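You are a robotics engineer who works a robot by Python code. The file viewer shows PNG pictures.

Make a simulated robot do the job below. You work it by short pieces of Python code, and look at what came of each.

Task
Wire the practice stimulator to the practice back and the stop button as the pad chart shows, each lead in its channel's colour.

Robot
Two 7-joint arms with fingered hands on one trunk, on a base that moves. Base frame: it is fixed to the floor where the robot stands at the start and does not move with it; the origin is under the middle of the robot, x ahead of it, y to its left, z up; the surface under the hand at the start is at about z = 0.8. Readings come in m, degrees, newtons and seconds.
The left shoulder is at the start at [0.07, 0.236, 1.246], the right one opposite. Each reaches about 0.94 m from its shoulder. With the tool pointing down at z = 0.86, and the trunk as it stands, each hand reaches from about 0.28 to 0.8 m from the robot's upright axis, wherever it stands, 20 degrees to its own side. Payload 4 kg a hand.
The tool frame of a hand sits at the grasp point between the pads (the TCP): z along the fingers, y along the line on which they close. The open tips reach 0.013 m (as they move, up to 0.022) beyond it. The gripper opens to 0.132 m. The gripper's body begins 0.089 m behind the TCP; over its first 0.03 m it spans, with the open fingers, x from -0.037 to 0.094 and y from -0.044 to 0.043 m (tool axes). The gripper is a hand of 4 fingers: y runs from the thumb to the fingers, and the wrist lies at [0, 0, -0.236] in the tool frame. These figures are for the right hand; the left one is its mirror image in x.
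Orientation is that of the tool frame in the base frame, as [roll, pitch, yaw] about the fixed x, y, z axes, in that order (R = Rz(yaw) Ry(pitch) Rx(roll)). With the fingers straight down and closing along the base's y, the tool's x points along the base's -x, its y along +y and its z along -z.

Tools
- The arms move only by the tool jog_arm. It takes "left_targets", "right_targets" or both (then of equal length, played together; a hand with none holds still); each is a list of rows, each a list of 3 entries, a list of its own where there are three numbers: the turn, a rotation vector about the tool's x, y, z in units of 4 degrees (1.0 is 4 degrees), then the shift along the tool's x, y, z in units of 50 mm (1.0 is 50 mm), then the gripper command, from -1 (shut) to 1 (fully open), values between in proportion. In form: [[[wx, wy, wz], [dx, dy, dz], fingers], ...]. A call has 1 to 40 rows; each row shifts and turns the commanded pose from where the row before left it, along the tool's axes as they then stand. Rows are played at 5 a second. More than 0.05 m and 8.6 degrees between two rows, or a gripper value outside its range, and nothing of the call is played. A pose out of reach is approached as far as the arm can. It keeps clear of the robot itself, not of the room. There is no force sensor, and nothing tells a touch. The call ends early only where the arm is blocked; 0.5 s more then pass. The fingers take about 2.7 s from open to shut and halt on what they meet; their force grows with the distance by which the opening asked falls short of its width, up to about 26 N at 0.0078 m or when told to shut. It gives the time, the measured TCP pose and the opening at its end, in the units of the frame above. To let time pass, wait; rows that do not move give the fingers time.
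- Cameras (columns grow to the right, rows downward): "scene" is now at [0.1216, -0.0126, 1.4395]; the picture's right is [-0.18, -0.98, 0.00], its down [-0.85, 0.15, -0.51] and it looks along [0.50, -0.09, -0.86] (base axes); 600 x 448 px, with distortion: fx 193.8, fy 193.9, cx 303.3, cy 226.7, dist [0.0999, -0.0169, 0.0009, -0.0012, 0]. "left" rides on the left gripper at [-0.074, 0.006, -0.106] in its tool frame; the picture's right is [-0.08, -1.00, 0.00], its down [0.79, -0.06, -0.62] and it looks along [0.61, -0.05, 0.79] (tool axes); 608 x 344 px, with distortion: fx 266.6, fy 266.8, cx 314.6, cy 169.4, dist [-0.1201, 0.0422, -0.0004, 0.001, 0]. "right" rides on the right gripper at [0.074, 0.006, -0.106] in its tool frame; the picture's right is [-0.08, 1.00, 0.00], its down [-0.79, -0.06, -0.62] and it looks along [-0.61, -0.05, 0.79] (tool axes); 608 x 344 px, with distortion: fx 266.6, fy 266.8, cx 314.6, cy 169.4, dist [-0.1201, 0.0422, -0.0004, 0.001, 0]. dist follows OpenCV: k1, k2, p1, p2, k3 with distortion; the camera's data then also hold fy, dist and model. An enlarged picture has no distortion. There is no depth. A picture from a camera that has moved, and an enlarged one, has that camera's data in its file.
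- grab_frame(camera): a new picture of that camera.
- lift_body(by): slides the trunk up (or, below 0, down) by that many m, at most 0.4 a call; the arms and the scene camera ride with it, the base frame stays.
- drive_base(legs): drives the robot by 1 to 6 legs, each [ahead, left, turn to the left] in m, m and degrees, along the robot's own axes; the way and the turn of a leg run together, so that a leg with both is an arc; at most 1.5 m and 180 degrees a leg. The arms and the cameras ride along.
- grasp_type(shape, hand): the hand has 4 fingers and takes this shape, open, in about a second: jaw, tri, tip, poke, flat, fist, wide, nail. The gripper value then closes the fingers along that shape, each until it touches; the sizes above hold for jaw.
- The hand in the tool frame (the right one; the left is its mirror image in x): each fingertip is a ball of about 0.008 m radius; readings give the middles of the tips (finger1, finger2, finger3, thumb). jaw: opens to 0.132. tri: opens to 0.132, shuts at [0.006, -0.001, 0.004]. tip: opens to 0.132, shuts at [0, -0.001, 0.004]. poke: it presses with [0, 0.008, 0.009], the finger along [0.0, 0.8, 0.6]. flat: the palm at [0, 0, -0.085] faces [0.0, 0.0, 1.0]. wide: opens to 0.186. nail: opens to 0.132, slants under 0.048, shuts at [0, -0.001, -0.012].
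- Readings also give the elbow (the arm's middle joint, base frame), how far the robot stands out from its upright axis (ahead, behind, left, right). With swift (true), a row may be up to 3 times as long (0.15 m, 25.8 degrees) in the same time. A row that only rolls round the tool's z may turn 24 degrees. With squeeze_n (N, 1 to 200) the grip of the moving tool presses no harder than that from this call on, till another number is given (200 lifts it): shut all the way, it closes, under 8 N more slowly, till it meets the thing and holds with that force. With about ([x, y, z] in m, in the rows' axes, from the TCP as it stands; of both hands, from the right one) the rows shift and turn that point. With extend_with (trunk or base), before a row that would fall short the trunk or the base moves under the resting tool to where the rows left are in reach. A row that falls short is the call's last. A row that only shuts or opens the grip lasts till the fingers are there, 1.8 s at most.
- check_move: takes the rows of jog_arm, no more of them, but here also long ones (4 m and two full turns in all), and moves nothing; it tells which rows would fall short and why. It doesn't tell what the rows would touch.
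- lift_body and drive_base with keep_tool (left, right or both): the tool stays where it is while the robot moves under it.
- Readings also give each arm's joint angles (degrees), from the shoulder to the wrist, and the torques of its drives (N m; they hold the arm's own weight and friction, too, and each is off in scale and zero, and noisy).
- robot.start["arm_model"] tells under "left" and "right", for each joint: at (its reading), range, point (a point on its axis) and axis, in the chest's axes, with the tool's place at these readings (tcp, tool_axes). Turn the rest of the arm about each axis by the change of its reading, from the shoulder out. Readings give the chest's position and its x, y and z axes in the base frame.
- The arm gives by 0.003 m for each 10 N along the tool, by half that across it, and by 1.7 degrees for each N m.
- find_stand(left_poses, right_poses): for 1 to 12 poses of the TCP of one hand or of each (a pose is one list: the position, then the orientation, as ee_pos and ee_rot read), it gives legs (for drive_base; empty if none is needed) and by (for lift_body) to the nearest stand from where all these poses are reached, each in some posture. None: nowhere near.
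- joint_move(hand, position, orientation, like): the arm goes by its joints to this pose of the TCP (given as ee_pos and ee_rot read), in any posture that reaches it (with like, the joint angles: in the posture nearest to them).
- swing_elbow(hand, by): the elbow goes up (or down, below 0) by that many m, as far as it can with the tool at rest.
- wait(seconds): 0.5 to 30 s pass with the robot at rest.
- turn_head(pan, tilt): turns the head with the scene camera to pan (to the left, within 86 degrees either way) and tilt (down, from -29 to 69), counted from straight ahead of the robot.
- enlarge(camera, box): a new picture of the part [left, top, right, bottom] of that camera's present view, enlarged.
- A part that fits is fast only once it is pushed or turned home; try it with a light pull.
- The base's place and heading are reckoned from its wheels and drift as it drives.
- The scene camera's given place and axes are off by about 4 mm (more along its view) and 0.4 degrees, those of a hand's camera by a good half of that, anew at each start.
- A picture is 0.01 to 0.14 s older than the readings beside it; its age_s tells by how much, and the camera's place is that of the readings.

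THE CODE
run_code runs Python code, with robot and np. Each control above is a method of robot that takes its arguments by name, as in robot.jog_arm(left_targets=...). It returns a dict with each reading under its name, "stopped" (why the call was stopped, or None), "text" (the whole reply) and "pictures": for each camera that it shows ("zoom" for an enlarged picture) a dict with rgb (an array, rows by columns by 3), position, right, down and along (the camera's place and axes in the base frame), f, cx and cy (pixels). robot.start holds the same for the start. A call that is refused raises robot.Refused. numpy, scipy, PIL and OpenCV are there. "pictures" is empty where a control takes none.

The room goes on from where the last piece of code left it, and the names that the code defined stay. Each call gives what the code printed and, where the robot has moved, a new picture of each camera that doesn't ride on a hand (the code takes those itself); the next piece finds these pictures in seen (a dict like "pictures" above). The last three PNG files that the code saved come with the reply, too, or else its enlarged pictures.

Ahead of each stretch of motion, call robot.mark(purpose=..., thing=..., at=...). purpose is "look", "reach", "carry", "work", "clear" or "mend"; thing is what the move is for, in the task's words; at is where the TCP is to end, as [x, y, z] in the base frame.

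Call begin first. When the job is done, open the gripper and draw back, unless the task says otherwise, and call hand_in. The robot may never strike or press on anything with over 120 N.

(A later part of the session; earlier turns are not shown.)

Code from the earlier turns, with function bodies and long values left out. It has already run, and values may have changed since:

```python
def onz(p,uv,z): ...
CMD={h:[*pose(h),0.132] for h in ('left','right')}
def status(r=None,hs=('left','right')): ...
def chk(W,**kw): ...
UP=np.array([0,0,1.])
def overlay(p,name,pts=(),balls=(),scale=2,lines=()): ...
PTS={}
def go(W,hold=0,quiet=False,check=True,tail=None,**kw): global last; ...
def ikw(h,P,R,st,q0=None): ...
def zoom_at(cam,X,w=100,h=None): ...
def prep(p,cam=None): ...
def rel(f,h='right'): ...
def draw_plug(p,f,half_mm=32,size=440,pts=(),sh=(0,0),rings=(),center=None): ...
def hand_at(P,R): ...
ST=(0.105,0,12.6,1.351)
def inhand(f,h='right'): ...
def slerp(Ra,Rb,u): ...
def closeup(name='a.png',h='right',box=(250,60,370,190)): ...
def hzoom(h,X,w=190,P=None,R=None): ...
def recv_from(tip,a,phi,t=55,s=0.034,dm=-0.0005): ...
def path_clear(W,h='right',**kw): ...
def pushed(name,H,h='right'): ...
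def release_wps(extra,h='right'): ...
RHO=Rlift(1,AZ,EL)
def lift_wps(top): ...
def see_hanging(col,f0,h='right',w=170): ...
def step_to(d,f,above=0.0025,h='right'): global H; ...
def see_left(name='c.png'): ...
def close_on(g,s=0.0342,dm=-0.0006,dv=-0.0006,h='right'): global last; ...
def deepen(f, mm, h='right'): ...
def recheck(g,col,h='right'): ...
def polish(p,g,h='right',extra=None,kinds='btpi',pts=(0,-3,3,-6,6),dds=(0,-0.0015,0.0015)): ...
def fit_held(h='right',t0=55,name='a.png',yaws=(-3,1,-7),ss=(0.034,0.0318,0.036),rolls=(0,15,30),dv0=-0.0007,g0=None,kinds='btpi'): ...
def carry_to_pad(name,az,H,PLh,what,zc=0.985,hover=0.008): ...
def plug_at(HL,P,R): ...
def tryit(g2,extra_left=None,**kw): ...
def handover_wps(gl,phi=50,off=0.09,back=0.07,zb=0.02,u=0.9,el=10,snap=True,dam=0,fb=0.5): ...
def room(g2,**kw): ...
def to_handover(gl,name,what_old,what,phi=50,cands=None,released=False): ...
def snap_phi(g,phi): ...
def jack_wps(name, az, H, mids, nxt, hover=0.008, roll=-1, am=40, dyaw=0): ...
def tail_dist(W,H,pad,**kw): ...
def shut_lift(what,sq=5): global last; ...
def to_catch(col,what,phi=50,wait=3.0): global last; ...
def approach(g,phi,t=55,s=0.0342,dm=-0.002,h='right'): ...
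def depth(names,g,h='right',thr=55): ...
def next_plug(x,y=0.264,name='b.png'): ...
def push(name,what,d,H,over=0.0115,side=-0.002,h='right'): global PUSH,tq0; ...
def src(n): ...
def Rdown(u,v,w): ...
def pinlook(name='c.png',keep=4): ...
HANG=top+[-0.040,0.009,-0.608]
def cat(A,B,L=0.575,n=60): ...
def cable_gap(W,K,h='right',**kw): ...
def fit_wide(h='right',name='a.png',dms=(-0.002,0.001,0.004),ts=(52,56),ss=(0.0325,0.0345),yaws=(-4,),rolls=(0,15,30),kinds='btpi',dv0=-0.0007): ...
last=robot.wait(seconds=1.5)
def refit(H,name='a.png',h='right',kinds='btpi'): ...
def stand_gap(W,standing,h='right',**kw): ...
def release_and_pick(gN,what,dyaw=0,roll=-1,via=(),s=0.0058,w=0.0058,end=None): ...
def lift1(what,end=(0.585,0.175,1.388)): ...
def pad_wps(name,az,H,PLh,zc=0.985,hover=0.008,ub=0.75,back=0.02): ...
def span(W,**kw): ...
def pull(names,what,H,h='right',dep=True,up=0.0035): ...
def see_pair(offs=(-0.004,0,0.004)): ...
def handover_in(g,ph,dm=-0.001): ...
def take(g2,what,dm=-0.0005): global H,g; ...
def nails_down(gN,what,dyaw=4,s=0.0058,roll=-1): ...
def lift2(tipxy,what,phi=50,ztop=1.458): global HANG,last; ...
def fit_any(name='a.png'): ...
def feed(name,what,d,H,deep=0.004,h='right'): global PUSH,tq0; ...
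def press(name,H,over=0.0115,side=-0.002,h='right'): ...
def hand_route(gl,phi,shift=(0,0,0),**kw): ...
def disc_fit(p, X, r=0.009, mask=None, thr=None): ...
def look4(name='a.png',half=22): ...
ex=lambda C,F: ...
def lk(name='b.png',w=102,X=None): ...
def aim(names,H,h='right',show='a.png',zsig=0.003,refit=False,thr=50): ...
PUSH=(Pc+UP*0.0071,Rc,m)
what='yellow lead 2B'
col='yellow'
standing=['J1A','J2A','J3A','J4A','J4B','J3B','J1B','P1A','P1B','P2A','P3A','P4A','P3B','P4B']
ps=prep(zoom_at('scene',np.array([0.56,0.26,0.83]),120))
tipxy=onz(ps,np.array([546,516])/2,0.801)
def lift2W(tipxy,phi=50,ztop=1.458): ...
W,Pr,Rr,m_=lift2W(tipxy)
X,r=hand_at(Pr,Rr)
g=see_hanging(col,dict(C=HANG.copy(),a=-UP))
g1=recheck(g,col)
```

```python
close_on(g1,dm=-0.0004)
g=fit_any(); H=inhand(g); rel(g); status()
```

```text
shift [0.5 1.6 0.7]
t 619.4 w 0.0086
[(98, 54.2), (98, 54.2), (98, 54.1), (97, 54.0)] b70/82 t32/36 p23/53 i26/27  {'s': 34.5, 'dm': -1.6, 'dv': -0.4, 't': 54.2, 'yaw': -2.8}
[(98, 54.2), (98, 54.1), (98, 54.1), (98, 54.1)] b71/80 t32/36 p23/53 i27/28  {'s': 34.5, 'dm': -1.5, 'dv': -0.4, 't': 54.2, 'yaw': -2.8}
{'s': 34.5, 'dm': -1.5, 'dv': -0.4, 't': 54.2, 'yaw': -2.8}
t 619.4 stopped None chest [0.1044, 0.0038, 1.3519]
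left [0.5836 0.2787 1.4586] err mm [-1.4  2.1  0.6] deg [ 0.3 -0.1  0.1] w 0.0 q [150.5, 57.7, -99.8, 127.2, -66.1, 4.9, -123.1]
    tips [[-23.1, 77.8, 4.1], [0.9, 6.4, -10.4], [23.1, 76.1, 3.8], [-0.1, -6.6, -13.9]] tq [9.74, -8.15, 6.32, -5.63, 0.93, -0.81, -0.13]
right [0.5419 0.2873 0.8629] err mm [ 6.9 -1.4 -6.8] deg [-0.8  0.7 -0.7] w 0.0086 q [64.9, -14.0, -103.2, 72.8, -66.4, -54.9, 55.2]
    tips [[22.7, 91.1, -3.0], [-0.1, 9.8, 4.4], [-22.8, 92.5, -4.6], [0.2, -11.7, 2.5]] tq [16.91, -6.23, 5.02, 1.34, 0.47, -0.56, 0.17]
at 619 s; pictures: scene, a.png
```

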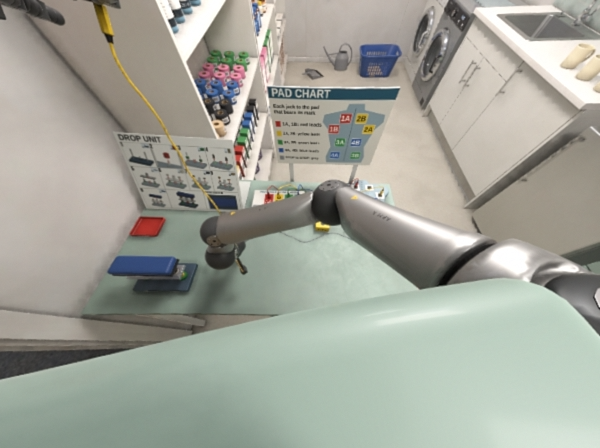

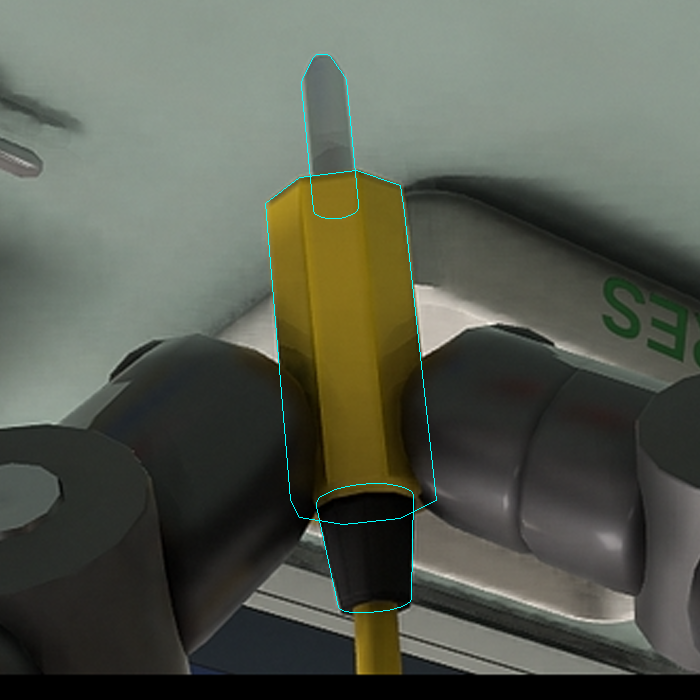

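```python
ps=prep(zoom_at('scene',PTS['P2B'],60)); overlay(ps,'b.png',pts=[PTS['P2B']])
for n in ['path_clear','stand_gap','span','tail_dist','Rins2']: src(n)
PLh=(0.68,0.03,1.17)
W=pad_wps('P2B',70,H,PLh,zc=0.99,ub=0.8,back=0.01,hover=0.012)
for w in W['right']: print(w[0].round(3))
print(path_clear(W,vmax=0.035)); print(stand_gap(W,standing,vmax=0.035)); print(span(W,vmax=0.035)); chk(W,vmax=0.035);
```

```text
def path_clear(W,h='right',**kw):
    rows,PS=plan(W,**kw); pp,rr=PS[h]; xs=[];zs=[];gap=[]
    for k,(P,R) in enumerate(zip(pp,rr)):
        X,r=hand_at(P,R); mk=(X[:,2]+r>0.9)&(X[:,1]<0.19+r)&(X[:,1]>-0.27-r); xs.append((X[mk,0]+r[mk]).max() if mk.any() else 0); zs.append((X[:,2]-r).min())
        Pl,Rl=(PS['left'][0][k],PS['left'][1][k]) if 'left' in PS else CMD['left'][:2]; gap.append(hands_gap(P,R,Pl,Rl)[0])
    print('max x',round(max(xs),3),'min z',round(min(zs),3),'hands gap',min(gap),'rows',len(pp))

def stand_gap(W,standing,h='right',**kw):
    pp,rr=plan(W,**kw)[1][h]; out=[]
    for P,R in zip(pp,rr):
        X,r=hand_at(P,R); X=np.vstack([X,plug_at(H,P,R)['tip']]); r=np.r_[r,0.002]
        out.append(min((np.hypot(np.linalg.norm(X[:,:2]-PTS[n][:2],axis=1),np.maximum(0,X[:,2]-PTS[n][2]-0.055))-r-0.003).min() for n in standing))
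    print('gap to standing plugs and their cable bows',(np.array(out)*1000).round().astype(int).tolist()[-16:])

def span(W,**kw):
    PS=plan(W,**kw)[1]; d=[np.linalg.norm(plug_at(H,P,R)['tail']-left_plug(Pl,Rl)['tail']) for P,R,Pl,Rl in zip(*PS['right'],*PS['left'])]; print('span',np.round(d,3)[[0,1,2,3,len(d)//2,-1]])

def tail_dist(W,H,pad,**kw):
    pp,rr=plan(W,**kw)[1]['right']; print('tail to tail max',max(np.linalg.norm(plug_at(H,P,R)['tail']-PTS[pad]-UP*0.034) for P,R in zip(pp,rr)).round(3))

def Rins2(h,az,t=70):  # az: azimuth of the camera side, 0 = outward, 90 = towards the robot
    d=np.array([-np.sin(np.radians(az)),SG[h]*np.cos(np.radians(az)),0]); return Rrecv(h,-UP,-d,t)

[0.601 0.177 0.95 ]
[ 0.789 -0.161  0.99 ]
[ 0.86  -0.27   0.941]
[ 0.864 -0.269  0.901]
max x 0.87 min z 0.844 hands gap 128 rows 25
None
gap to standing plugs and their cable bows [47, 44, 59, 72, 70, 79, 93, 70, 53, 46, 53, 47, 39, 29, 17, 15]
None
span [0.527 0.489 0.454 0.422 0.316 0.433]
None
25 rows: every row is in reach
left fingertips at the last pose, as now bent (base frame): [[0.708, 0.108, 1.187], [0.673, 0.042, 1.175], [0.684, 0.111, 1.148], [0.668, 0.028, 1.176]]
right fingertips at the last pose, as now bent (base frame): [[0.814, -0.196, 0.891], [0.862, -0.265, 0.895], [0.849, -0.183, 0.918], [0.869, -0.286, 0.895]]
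at 619 s; pictures: scene, b.png
```

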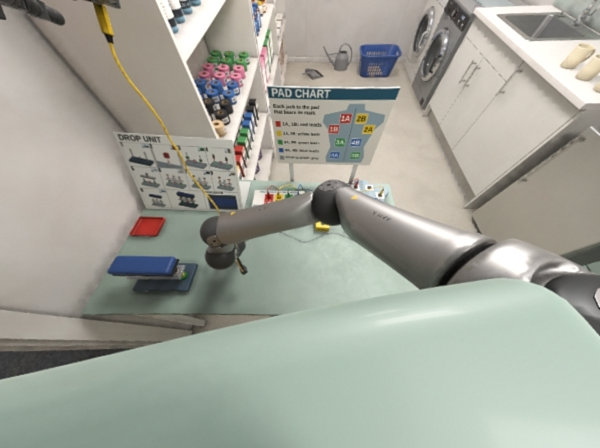

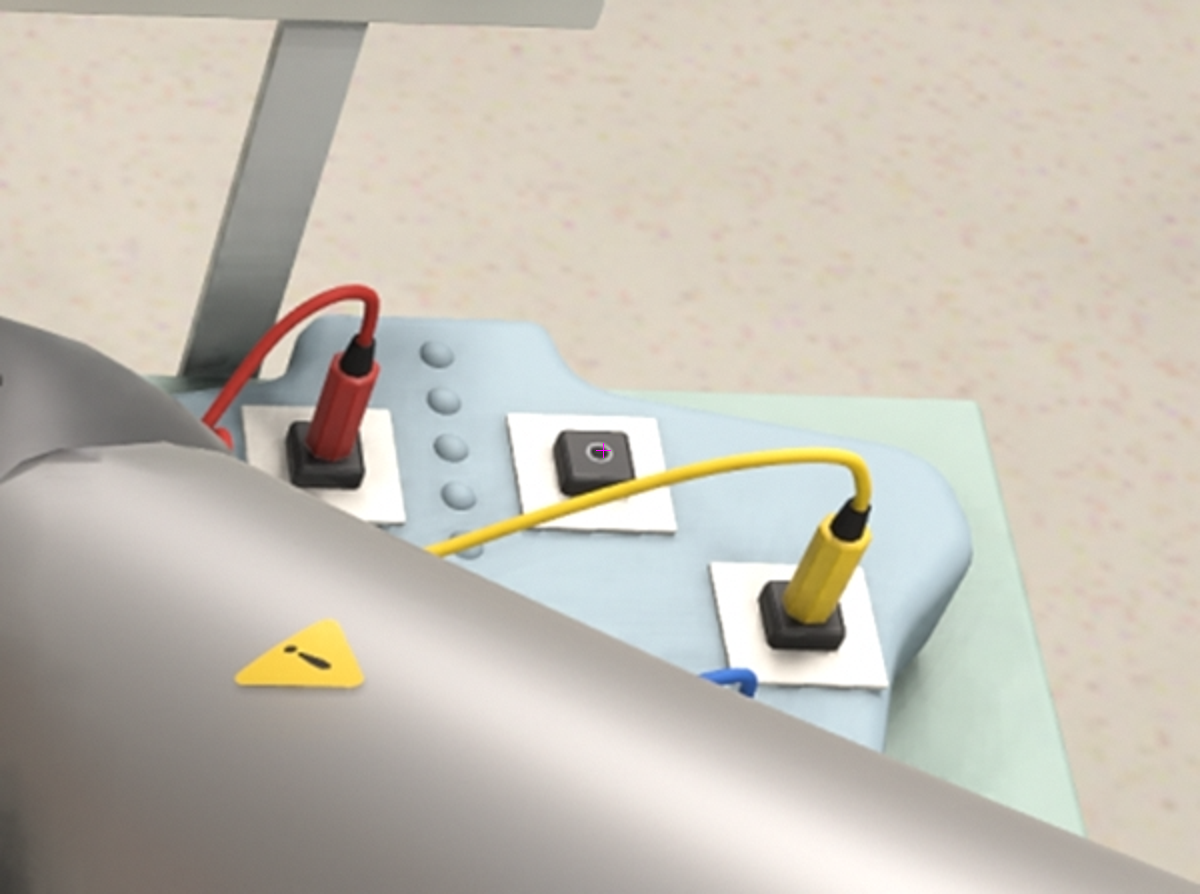

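```python
W=pad_wps('P2B',70,H,PLh,zc=0.99,ub=0.8,back=0.01,hover=0.008)
robot.mark(purpose='carry',thing='yellow lead 2B to pad 2B',at=W['right'][-1][0].tolist())
go(W,vmax=0.035,quiet=True); status(hs=['right']); pinlook()
g=refit(H,name='d.png'); H=inhand(g)
NB=['P2B']; Xj,d,f=aim(NB,H)
```

```text
t 625.6 stopped None chest [0.1062, -0.0009, 1.3511]
right [ 0.8647 -0.274   0.8943] err mm [ 0.7 -5.  -2.6] deg [-0.9  0.4 -0.8] w 0.009 q [72.7, 60.1, -101.3, 77.2, -27.3, -6.7, 8.3]
    tips [[23.8, 78.3, 4.2], [-0.1, 9.8, 4.4], [-22.9, 78.2, 4.2], [0.6, -11.8, 1.8]] tq [17.24, 2.7, 6.25, -0.85, 1.49, -0.04, 0.22]
left tips [[0.9, 6.4, -10.4], [-0.1, -6.6, -13.9]]
89 b50/56 t35/36 p21/52 i19/26  {'s': 34.8, 'dm': -2.8, 'dv': -0.5, 't': 53.2, 'yaw': -3.4}
P2B 90 [ 1.  -0.6  0. ]; 
 offset mm [ 1.  -0.6 -0. ] +- [4.  1.3 3. ] yaw 0.0 rms 0.0
tip->ring mm [-0.2  5.1 -4.9] tilt 2.1
at 626 s; pictures: scene, d.png, b.png, a.png
```

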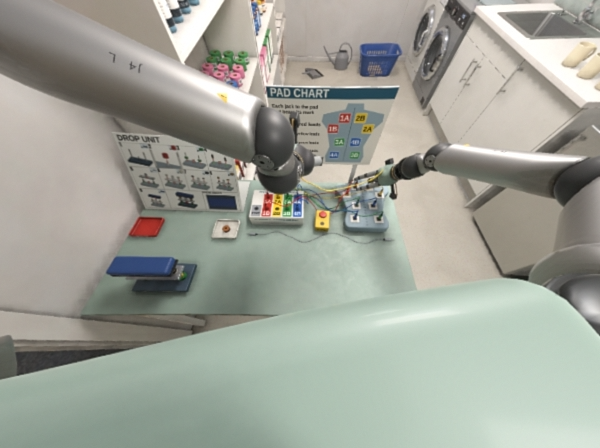

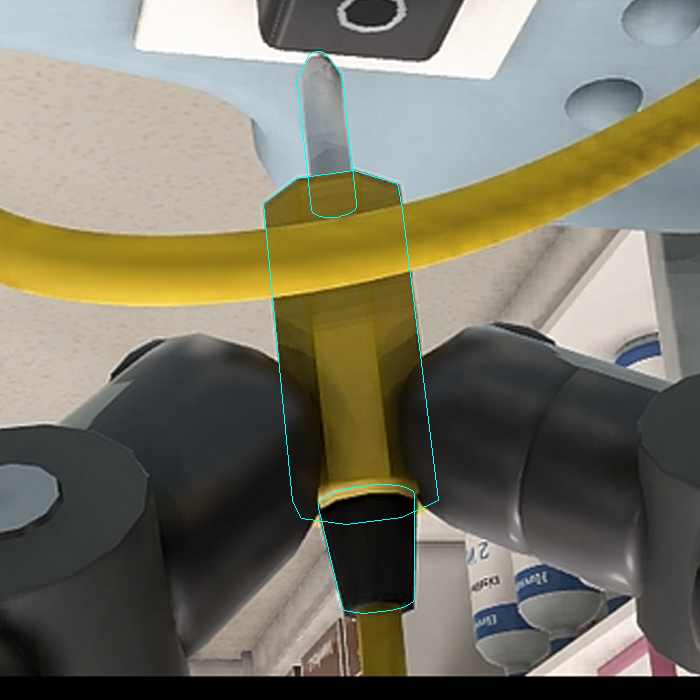

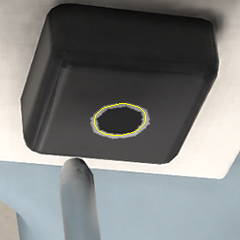

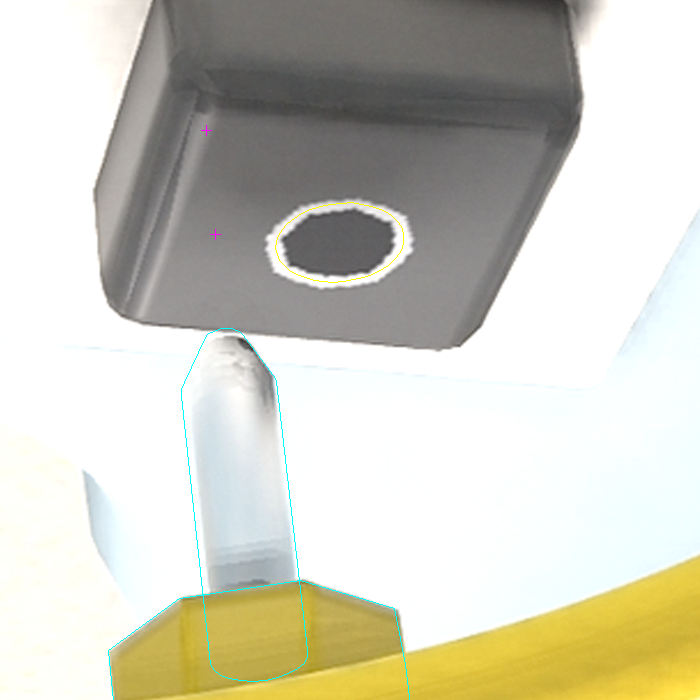

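```python
f=deepen(f,-0.5); step_to(Xj-f['tip'],f,above=0.0025)
g=refit(H,name='d.png'); H=inhand(g); Xj,d,f=aim(NB,H)
p=hzoom('right',Xj+UP*0.004,102); q=dict(p,rgb=(np.clip(p['rgb']/255.*2.6,0,1)*255).astype(np.uint8)); refl=f['tip'].copy(); refl[2]=2*Xj[2]-refl[2]
draw_plug(q,None,half_mm=14,size=700,pts=[refl,np.r_[f['tip'][:2],Xj[2]]],center=Xj+UP*0.005).save('b.png')
```

```text
86 b46/56 t35/36 p34/39 i17/30  {'s': 34.7, 'dm': -2.0, 'dv': -0.5, 't': 54.7, 'yaw': -3.8}
P2B 90 [ 0.2 -1.   0. ]; 
 offset mm [ 0.2 -1.  -0. ] +- [4.2 1.2 3. ] yaw 0.0 rms 0.0
tip->ring mm [-0.7  0.1 -1.9] tilt 1.7
at 627 s; pictures: scene, d.png, a.png, b.png
```

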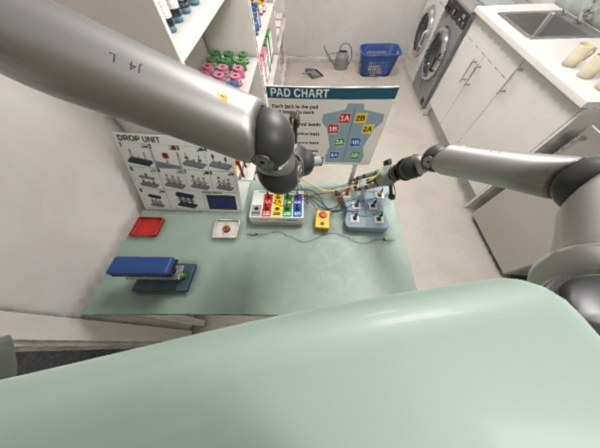

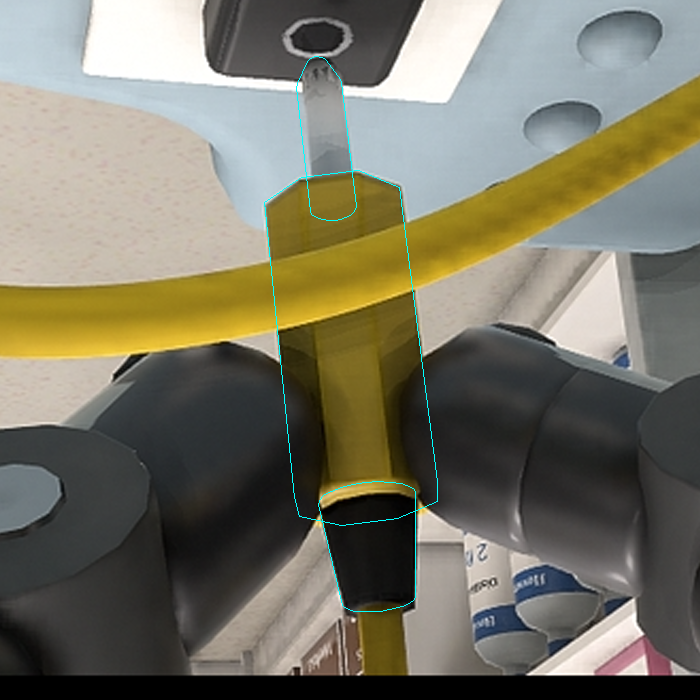

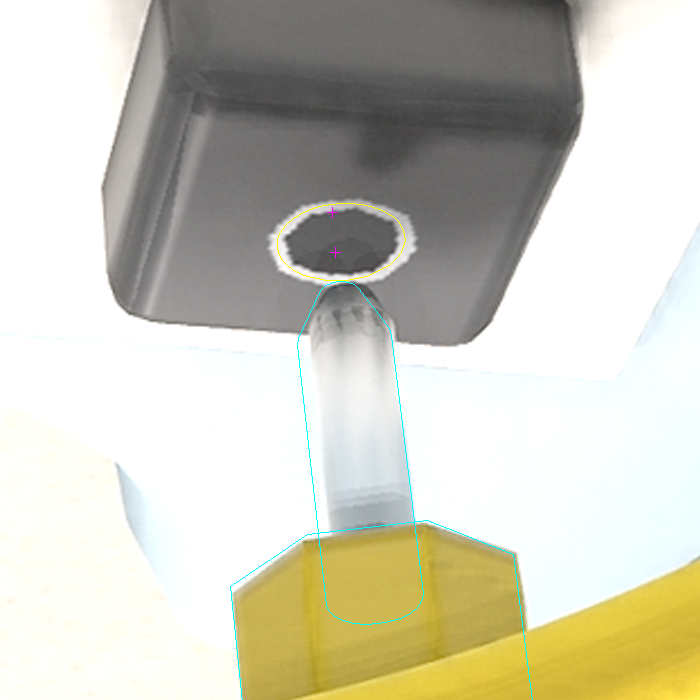

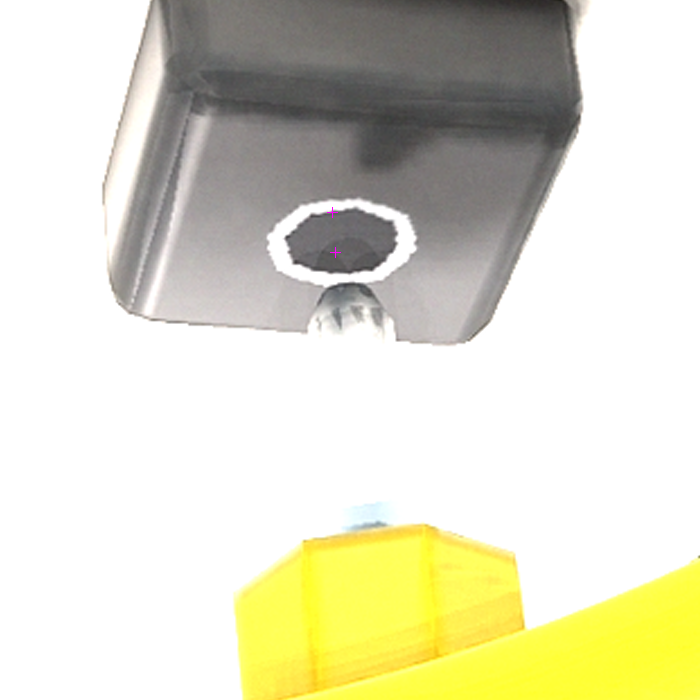

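```python
pl=hzoom('left',Xj+UP*0.01,102); overlay(pl,'b.png',pts=[Xj,f['tip']])
ps=prep(zoom_at('scene',Xj+UP*0.01,30)); overlay(ps,'c.png',pts=[Xj,f['tip']]); print(pl['position'])
```

```text
[0.6296 0.0465 1.2884]
at 627 s; pictures: b.png, c.png
```

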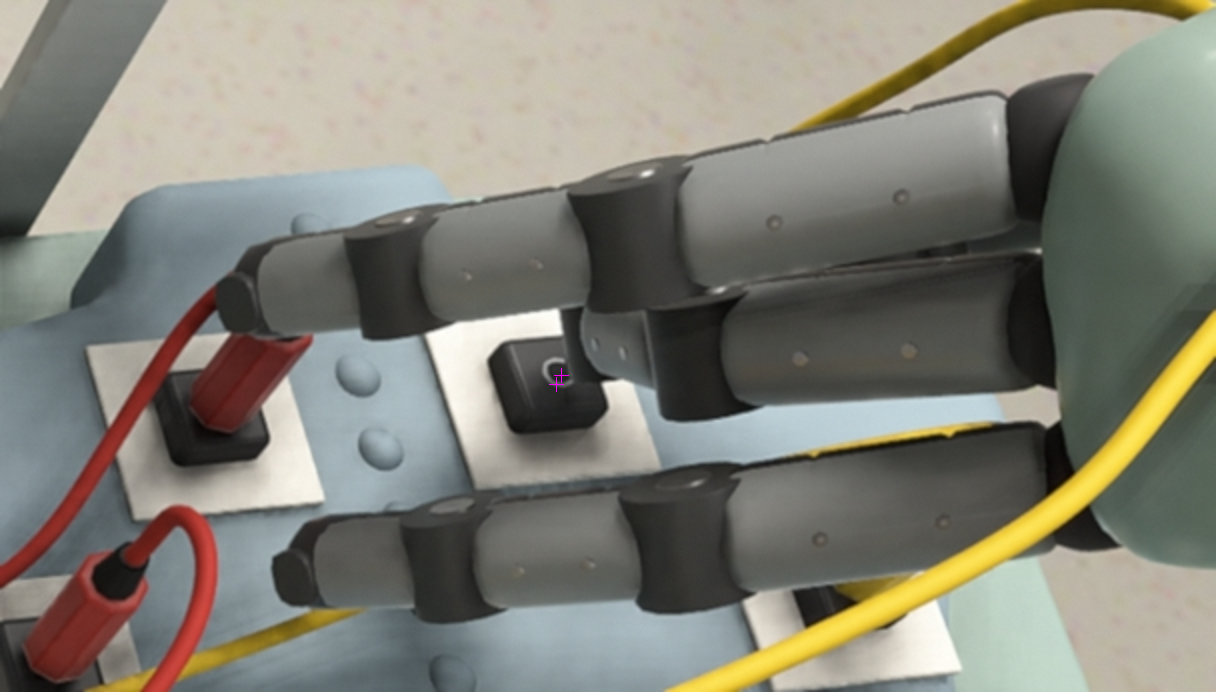

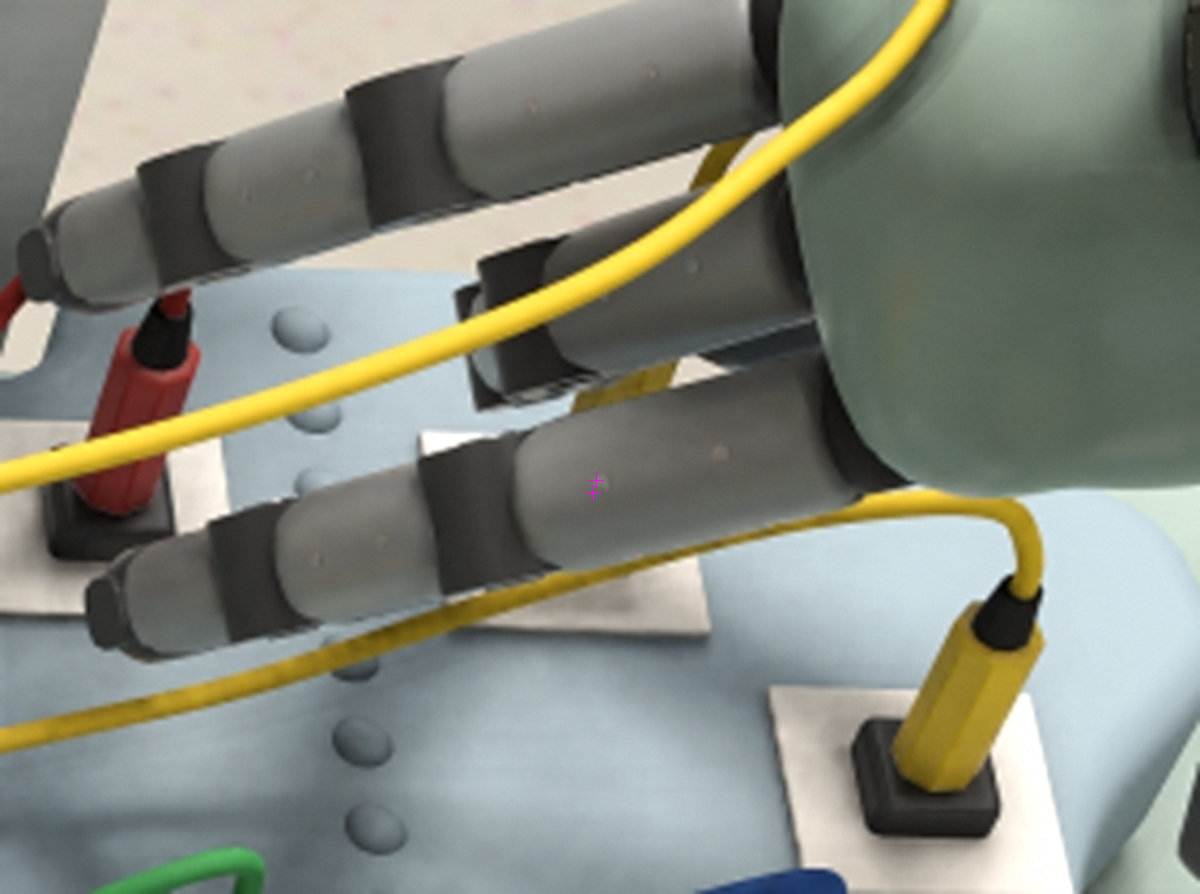

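```python
what='yellow lead 2B into pad 2B'
g=feed('P2B',what,np.array([-0.0005,-0.0001,-0.0019]),H)
```

```text
t 628.0 err [ 0.1 -4.9 -2.2] force [-1.1 -2.2  0.5] w 0.0091
79 b67/71 t38/38 p0/0 i11/28  [-0.033 -0.011 -0.999] {'s': 34.3, 'dm': -3.0, 'dv': -0.6, 't': 52.8, 'yaw': -2.2}
at 628 s; pictures: scene, a.png, c.png
```

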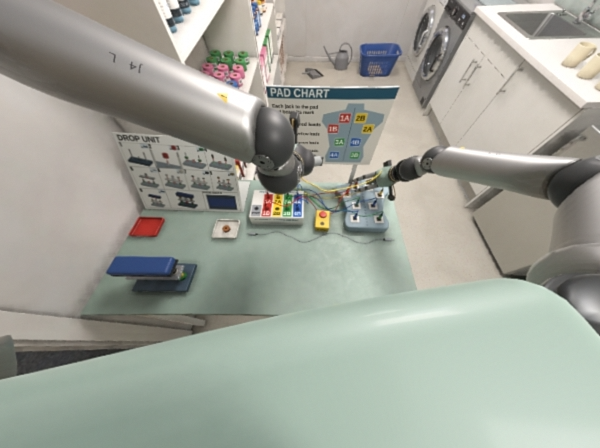

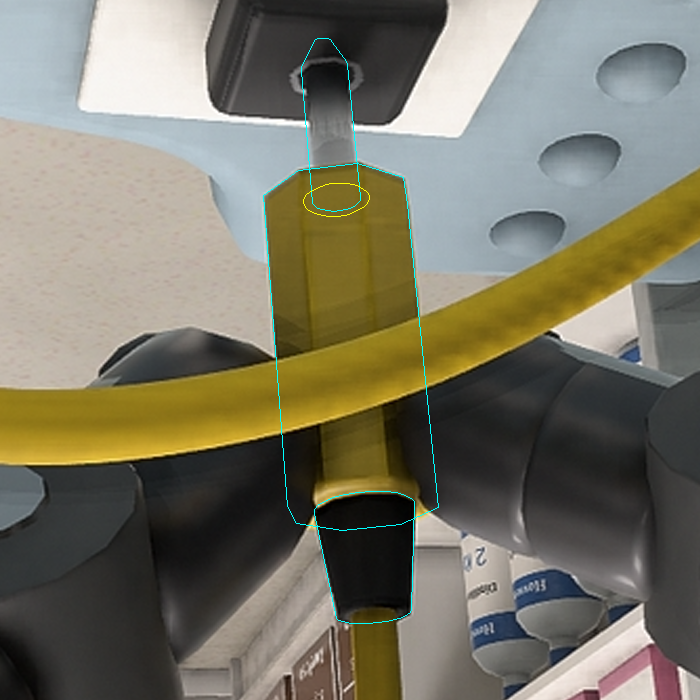

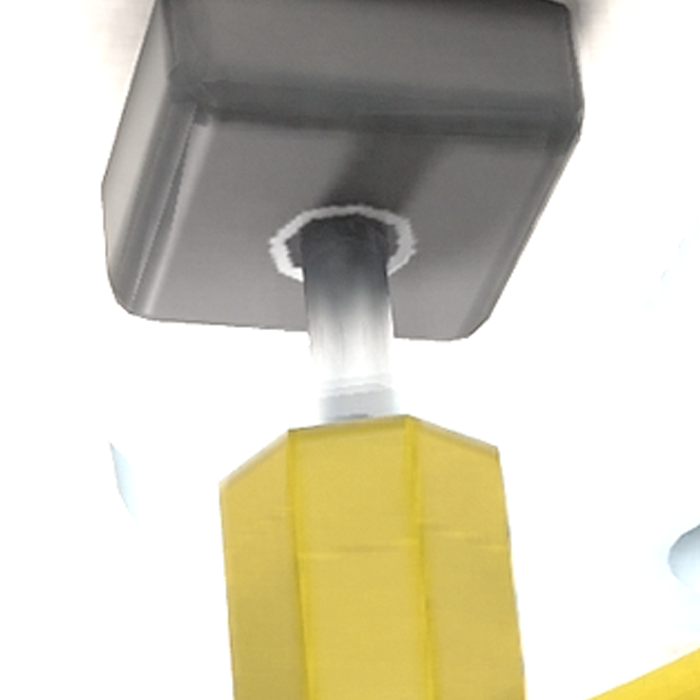

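```python
P0,Rc,m=PUSH; H=inhand(g)
go({'right':[(P0-UP*0.0135+m*0.001,Rc,0)]},vmax=0.004,ease=False,quiet=True,tol=0.03); g=pushed('P2B',H); status(hs=['right']); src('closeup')
```

```text
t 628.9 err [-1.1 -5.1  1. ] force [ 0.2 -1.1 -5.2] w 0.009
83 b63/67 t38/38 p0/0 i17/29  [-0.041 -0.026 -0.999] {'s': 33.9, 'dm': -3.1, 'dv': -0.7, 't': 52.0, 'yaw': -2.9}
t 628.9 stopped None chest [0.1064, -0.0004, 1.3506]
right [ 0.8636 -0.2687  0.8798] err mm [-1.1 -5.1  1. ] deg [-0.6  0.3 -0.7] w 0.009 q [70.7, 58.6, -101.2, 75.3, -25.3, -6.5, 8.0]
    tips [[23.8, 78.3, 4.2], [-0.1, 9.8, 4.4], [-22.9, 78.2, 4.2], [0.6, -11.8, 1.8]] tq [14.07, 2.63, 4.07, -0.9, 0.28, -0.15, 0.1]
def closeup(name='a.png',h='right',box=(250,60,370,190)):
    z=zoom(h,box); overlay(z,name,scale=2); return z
at 629 s; pictures: scene, a.png
```

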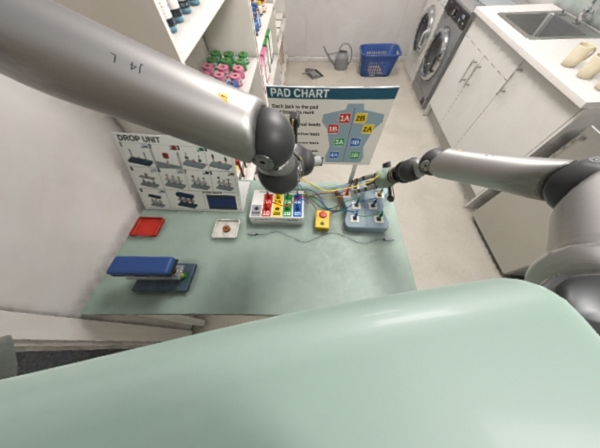

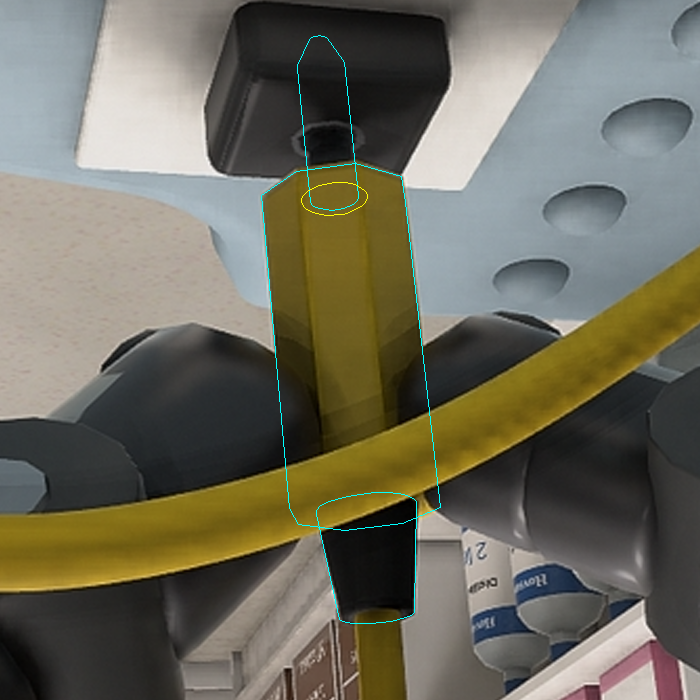

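```python
H=inhand(g); g=press('P2B',H,over=0.0110,side=0.0008); closeup('c.png'); status(hs=['right'])
```

```text
t 629.8 err [-0.1 -5.7  6. ] force [  0.5  -1.5 -12.5] w 0.0098
65 b57/63 t23/25 p0/0 i20/30  [-0.042 -0.016 -0.999] {'s': 33.1, 'dm': -2.6, 'dv': -1.0, 't': 51.6, 'yaw': -2.3}
t 629.8 stopped None chest [0.1043, 0.0005, 1.3509]
right [ 0.8644 -0.2693  0.8733] err mm [-0.1 -5.7  6. ] deg [-0.5 -0.1 -0.7] w 0.0098 q [69.6, 57.8, -101.1, 73.8, -24.0, -6.0, 7.6]
    tips [[23.8, 78.3, 4.2], [-0.2, 10.7, 4.2], [-22.9, 78.2, 4.2], [0.0, -11.8, 2.2]] tq [9.57, 2.62, 0.98, -1.45, -0.95, -0.05, 0.1]
at 630 s; pictures: scene, a.png, c.png
```

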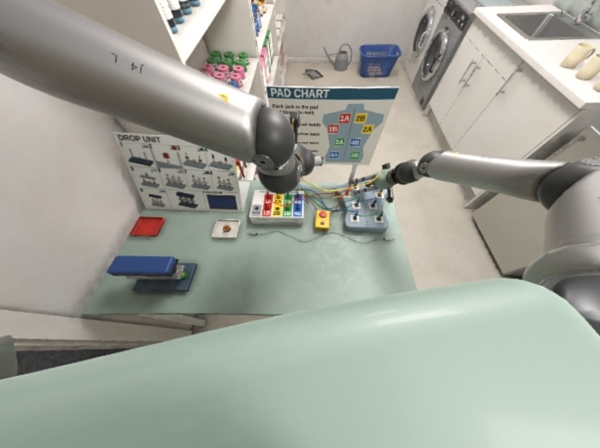

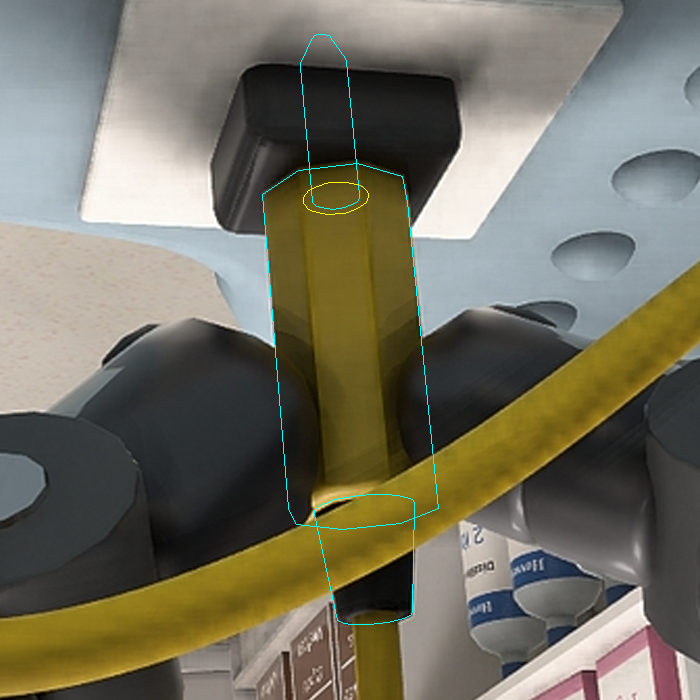

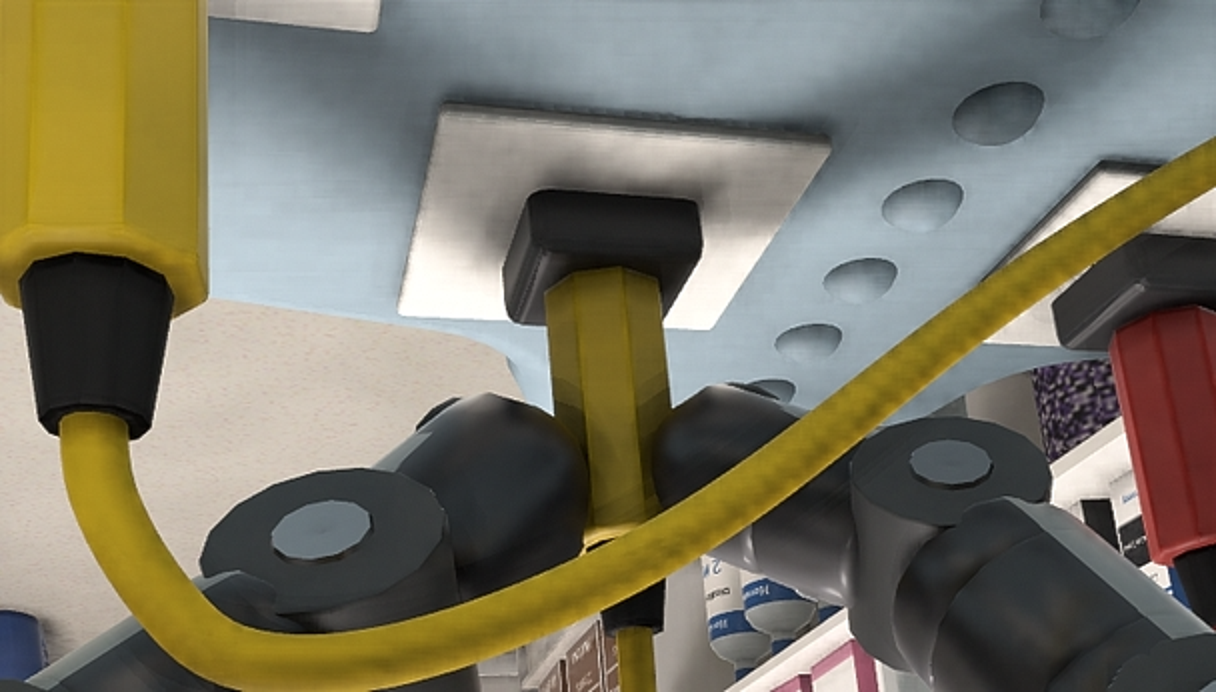

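```python
H=inhand(g); g=pull(NB,what,H,dep=False,up=0.003); closeup('c.png'); status(hs=['right'])
```

```text
t 630.7 err [-1.  -6.3 -6.6] force [-2.3 -3.3  7.1] w 0.0087
64 b62/64 t14/20 p0/0 i18/24  [ 0.012  0.004 -1.   ] {'s': 34.6, 'dm': -2.6, 'dv': -0.9, 't': 55.8, 'yaw': -2.3}
t 630.7 stopped None chest [0.1088, -0.0006, 1.3503]
right [ 0.8627 -0.2702  0.8747] err mm [-1.  -6.3 -6.6] deg [-0.7  0.7 -0.6] w 0.0087 q [70.3, 58.5, -100.9, 75.2, -25.5, -6.5, 7.8]
    tips [[23.8, 78.3, 4.2], [0.2, 11.4, 5.2], [-22.9, 78.2, 4.2], [0.7, -11.6, 2.0]] tq [20.97, 5.17, 7.38, -1.15, 1.81, -0.52, 0.02]
at 631 s; pictures: scene, a.png, c.png
```

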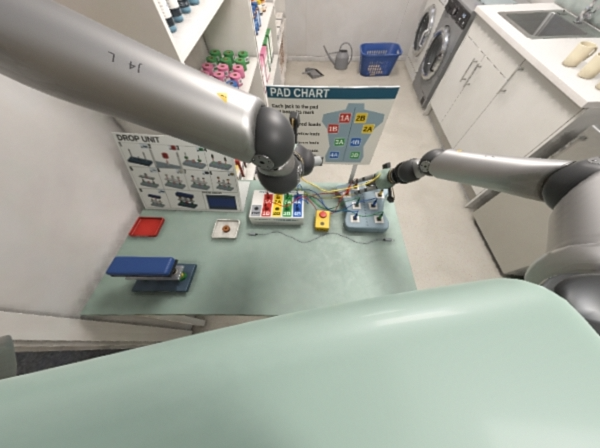

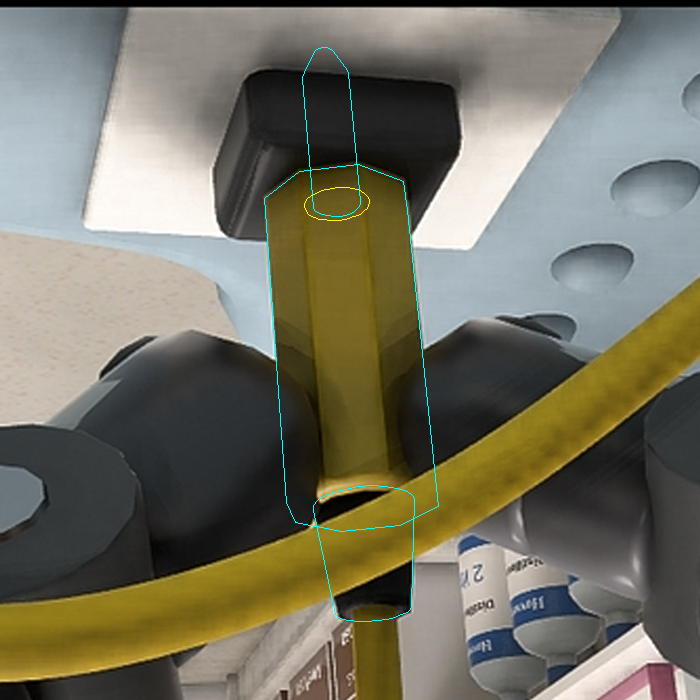

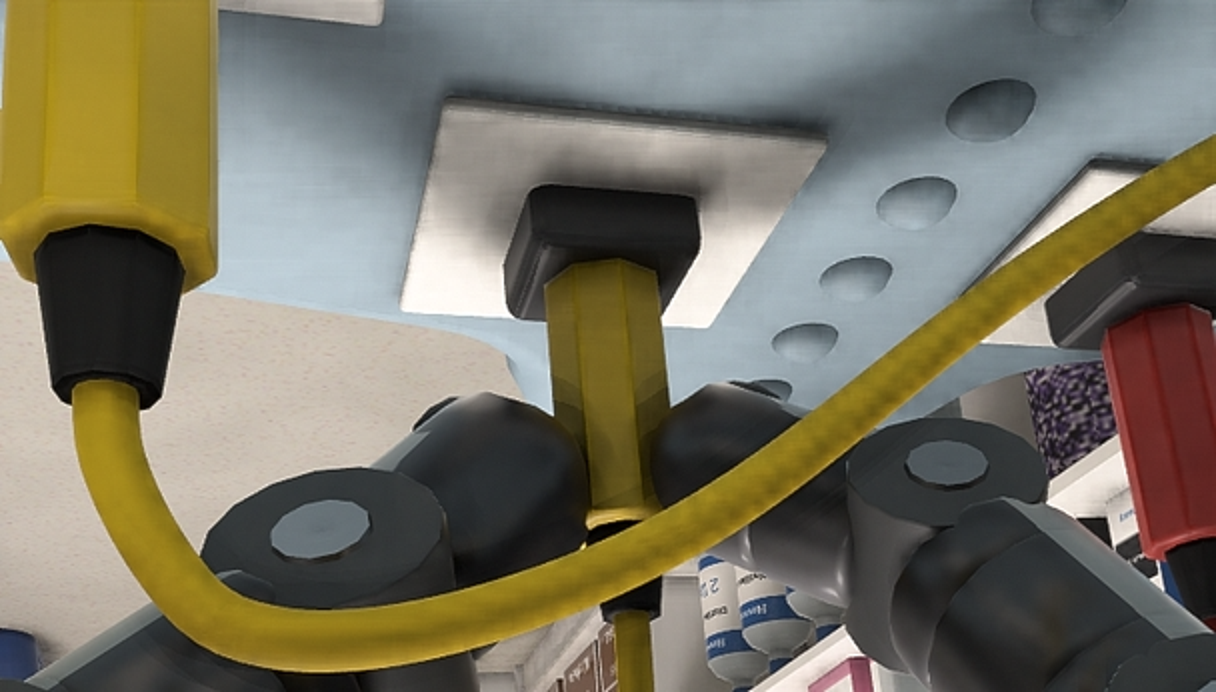

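```python
gl=see_left(); HLk=inhand(gl,'left')
ps=prep(zoom_at('scene',np.array([0.76,-0.16,0.98]),170)); overlay(ps,'b.png')
pl=hzoom('left',np.array([0.82,-0.25,0.95]),300); overlay(pl,'c.png')
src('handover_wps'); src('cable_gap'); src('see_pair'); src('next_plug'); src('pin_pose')
```

```text
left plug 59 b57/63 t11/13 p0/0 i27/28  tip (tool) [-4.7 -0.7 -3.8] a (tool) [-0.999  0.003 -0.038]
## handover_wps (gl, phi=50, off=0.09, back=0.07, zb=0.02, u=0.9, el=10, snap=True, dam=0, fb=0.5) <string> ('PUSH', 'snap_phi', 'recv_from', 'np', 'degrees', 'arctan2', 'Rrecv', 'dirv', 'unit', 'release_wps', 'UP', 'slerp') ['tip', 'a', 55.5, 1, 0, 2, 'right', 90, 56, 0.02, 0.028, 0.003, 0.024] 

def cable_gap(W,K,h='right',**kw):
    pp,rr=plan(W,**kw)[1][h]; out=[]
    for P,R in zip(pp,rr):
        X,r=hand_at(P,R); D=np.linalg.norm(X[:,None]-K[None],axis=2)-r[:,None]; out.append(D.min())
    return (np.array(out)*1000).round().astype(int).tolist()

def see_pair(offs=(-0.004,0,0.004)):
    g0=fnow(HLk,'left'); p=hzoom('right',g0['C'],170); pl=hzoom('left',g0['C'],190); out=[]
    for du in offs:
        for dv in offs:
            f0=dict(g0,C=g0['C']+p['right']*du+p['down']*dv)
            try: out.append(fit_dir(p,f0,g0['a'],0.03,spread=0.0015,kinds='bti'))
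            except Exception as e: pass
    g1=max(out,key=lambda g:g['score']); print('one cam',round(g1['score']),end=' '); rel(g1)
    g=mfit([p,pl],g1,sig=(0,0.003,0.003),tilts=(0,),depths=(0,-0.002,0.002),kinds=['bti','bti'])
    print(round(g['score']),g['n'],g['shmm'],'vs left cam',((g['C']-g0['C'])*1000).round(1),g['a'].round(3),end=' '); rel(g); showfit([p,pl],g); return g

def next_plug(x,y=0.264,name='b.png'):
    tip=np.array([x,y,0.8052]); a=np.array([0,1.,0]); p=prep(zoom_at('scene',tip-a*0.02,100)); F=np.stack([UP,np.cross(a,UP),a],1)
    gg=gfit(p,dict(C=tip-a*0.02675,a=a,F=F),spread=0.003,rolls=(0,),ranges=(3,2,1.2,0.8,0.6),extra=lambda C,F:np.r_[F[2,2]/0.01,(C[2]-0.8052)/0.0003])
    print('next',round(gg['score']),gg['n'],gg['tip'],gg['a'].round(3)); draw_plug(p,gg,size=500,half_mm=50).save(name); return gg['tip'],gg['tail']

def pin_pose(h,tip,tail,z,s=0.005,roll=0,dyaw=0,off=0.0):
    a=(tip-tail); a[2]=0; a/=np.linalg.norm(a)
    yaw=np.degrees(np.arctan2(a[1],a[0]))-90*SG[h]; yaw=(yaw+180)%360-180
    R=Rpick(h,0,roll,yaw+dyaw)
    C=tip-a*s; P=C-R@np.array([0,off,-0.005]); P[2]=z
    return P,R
at 631 s; pictures: b.png, c.png
```

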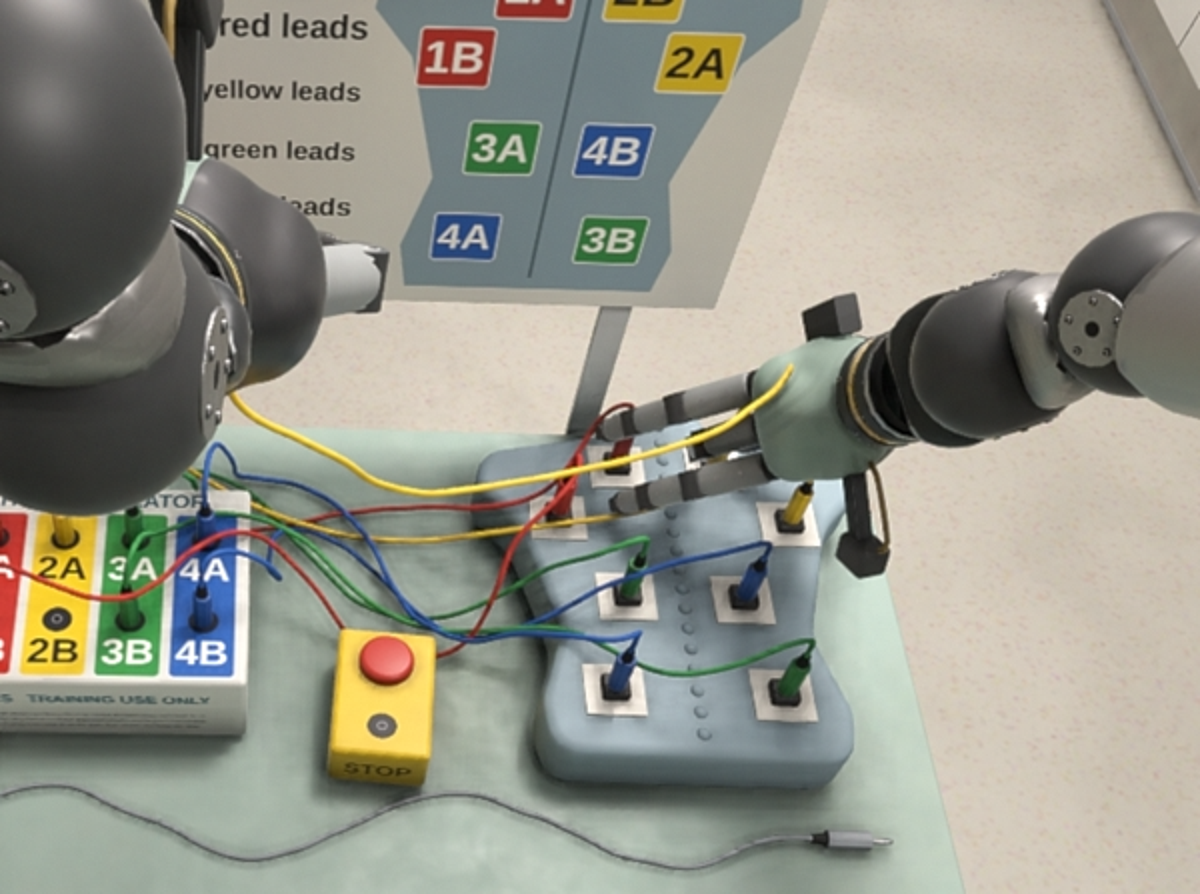

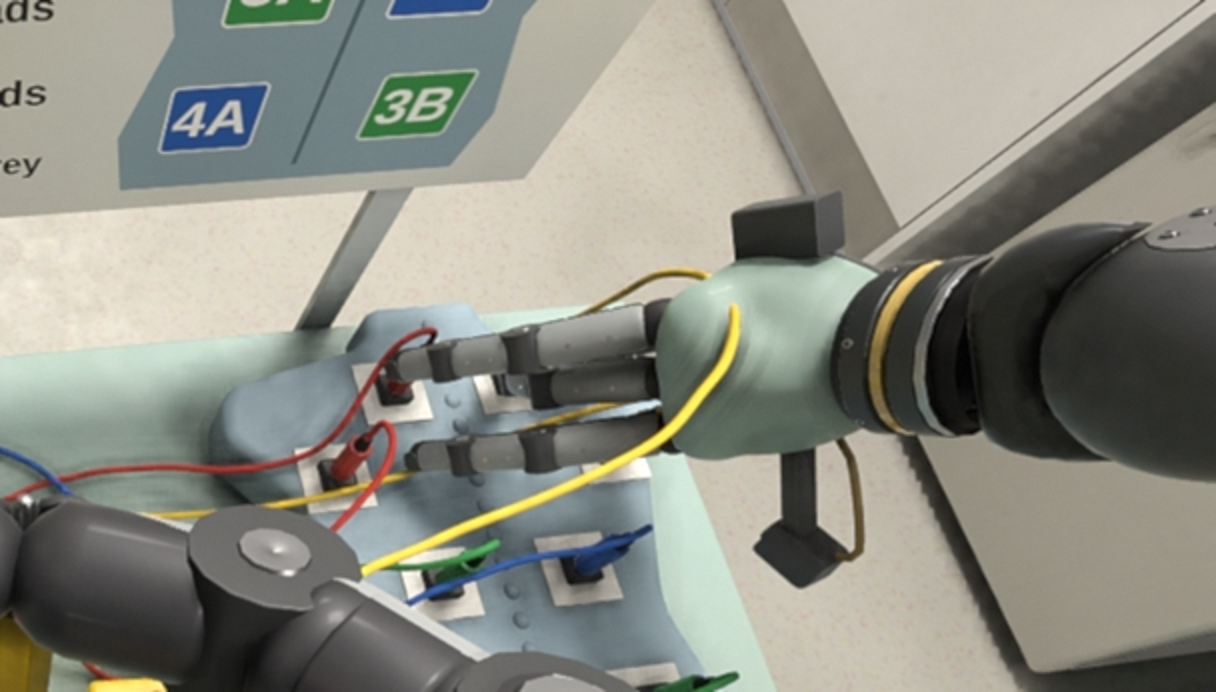

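```python
P0,Rc,m=PUSH; print(m)
E=P0-m*0.15; E[2]=0.962; M=P0-m*0.09; M[2]=0.955
W={'right':release_wps([(M,Rc,0.024),(E,Rc,0.024)])}
stand_gap(W,standing,vmax=0.025); chk(W,vmax=0.025)
robot.mark(purpose='clear',thing='yellow lead 2B at pad 2B',at=E.tolist())
go(W,vmax=0.025,quiet=True)
standing.append('P2B')
ps=prep(zoom_at('scene',np.array([0.76,-0.16,0.96]),170)); overlay(ps,'b.png'); pinlook()
```

```text
[ 0.951   0.3091 -0.    ]
gap to standing plugs and their cable bows [7, 6, 6, 12, 10, 18, 29, 22, 29, 42, 39]
11 rows: every row is in reach
right fingertips at the last pose, as now bent (base frame): [[0.679, -0.245, 0.947], [0.72, -0.302, 0.957], [0.715, -0.233, 0.974], [0.726, -0.324, 0.959]]
left tips [[0.9, 6.4, -10.4], [-0.1, -6.6, -13.9]]
at 634 s; pictures: scene, b.png, c.png
```

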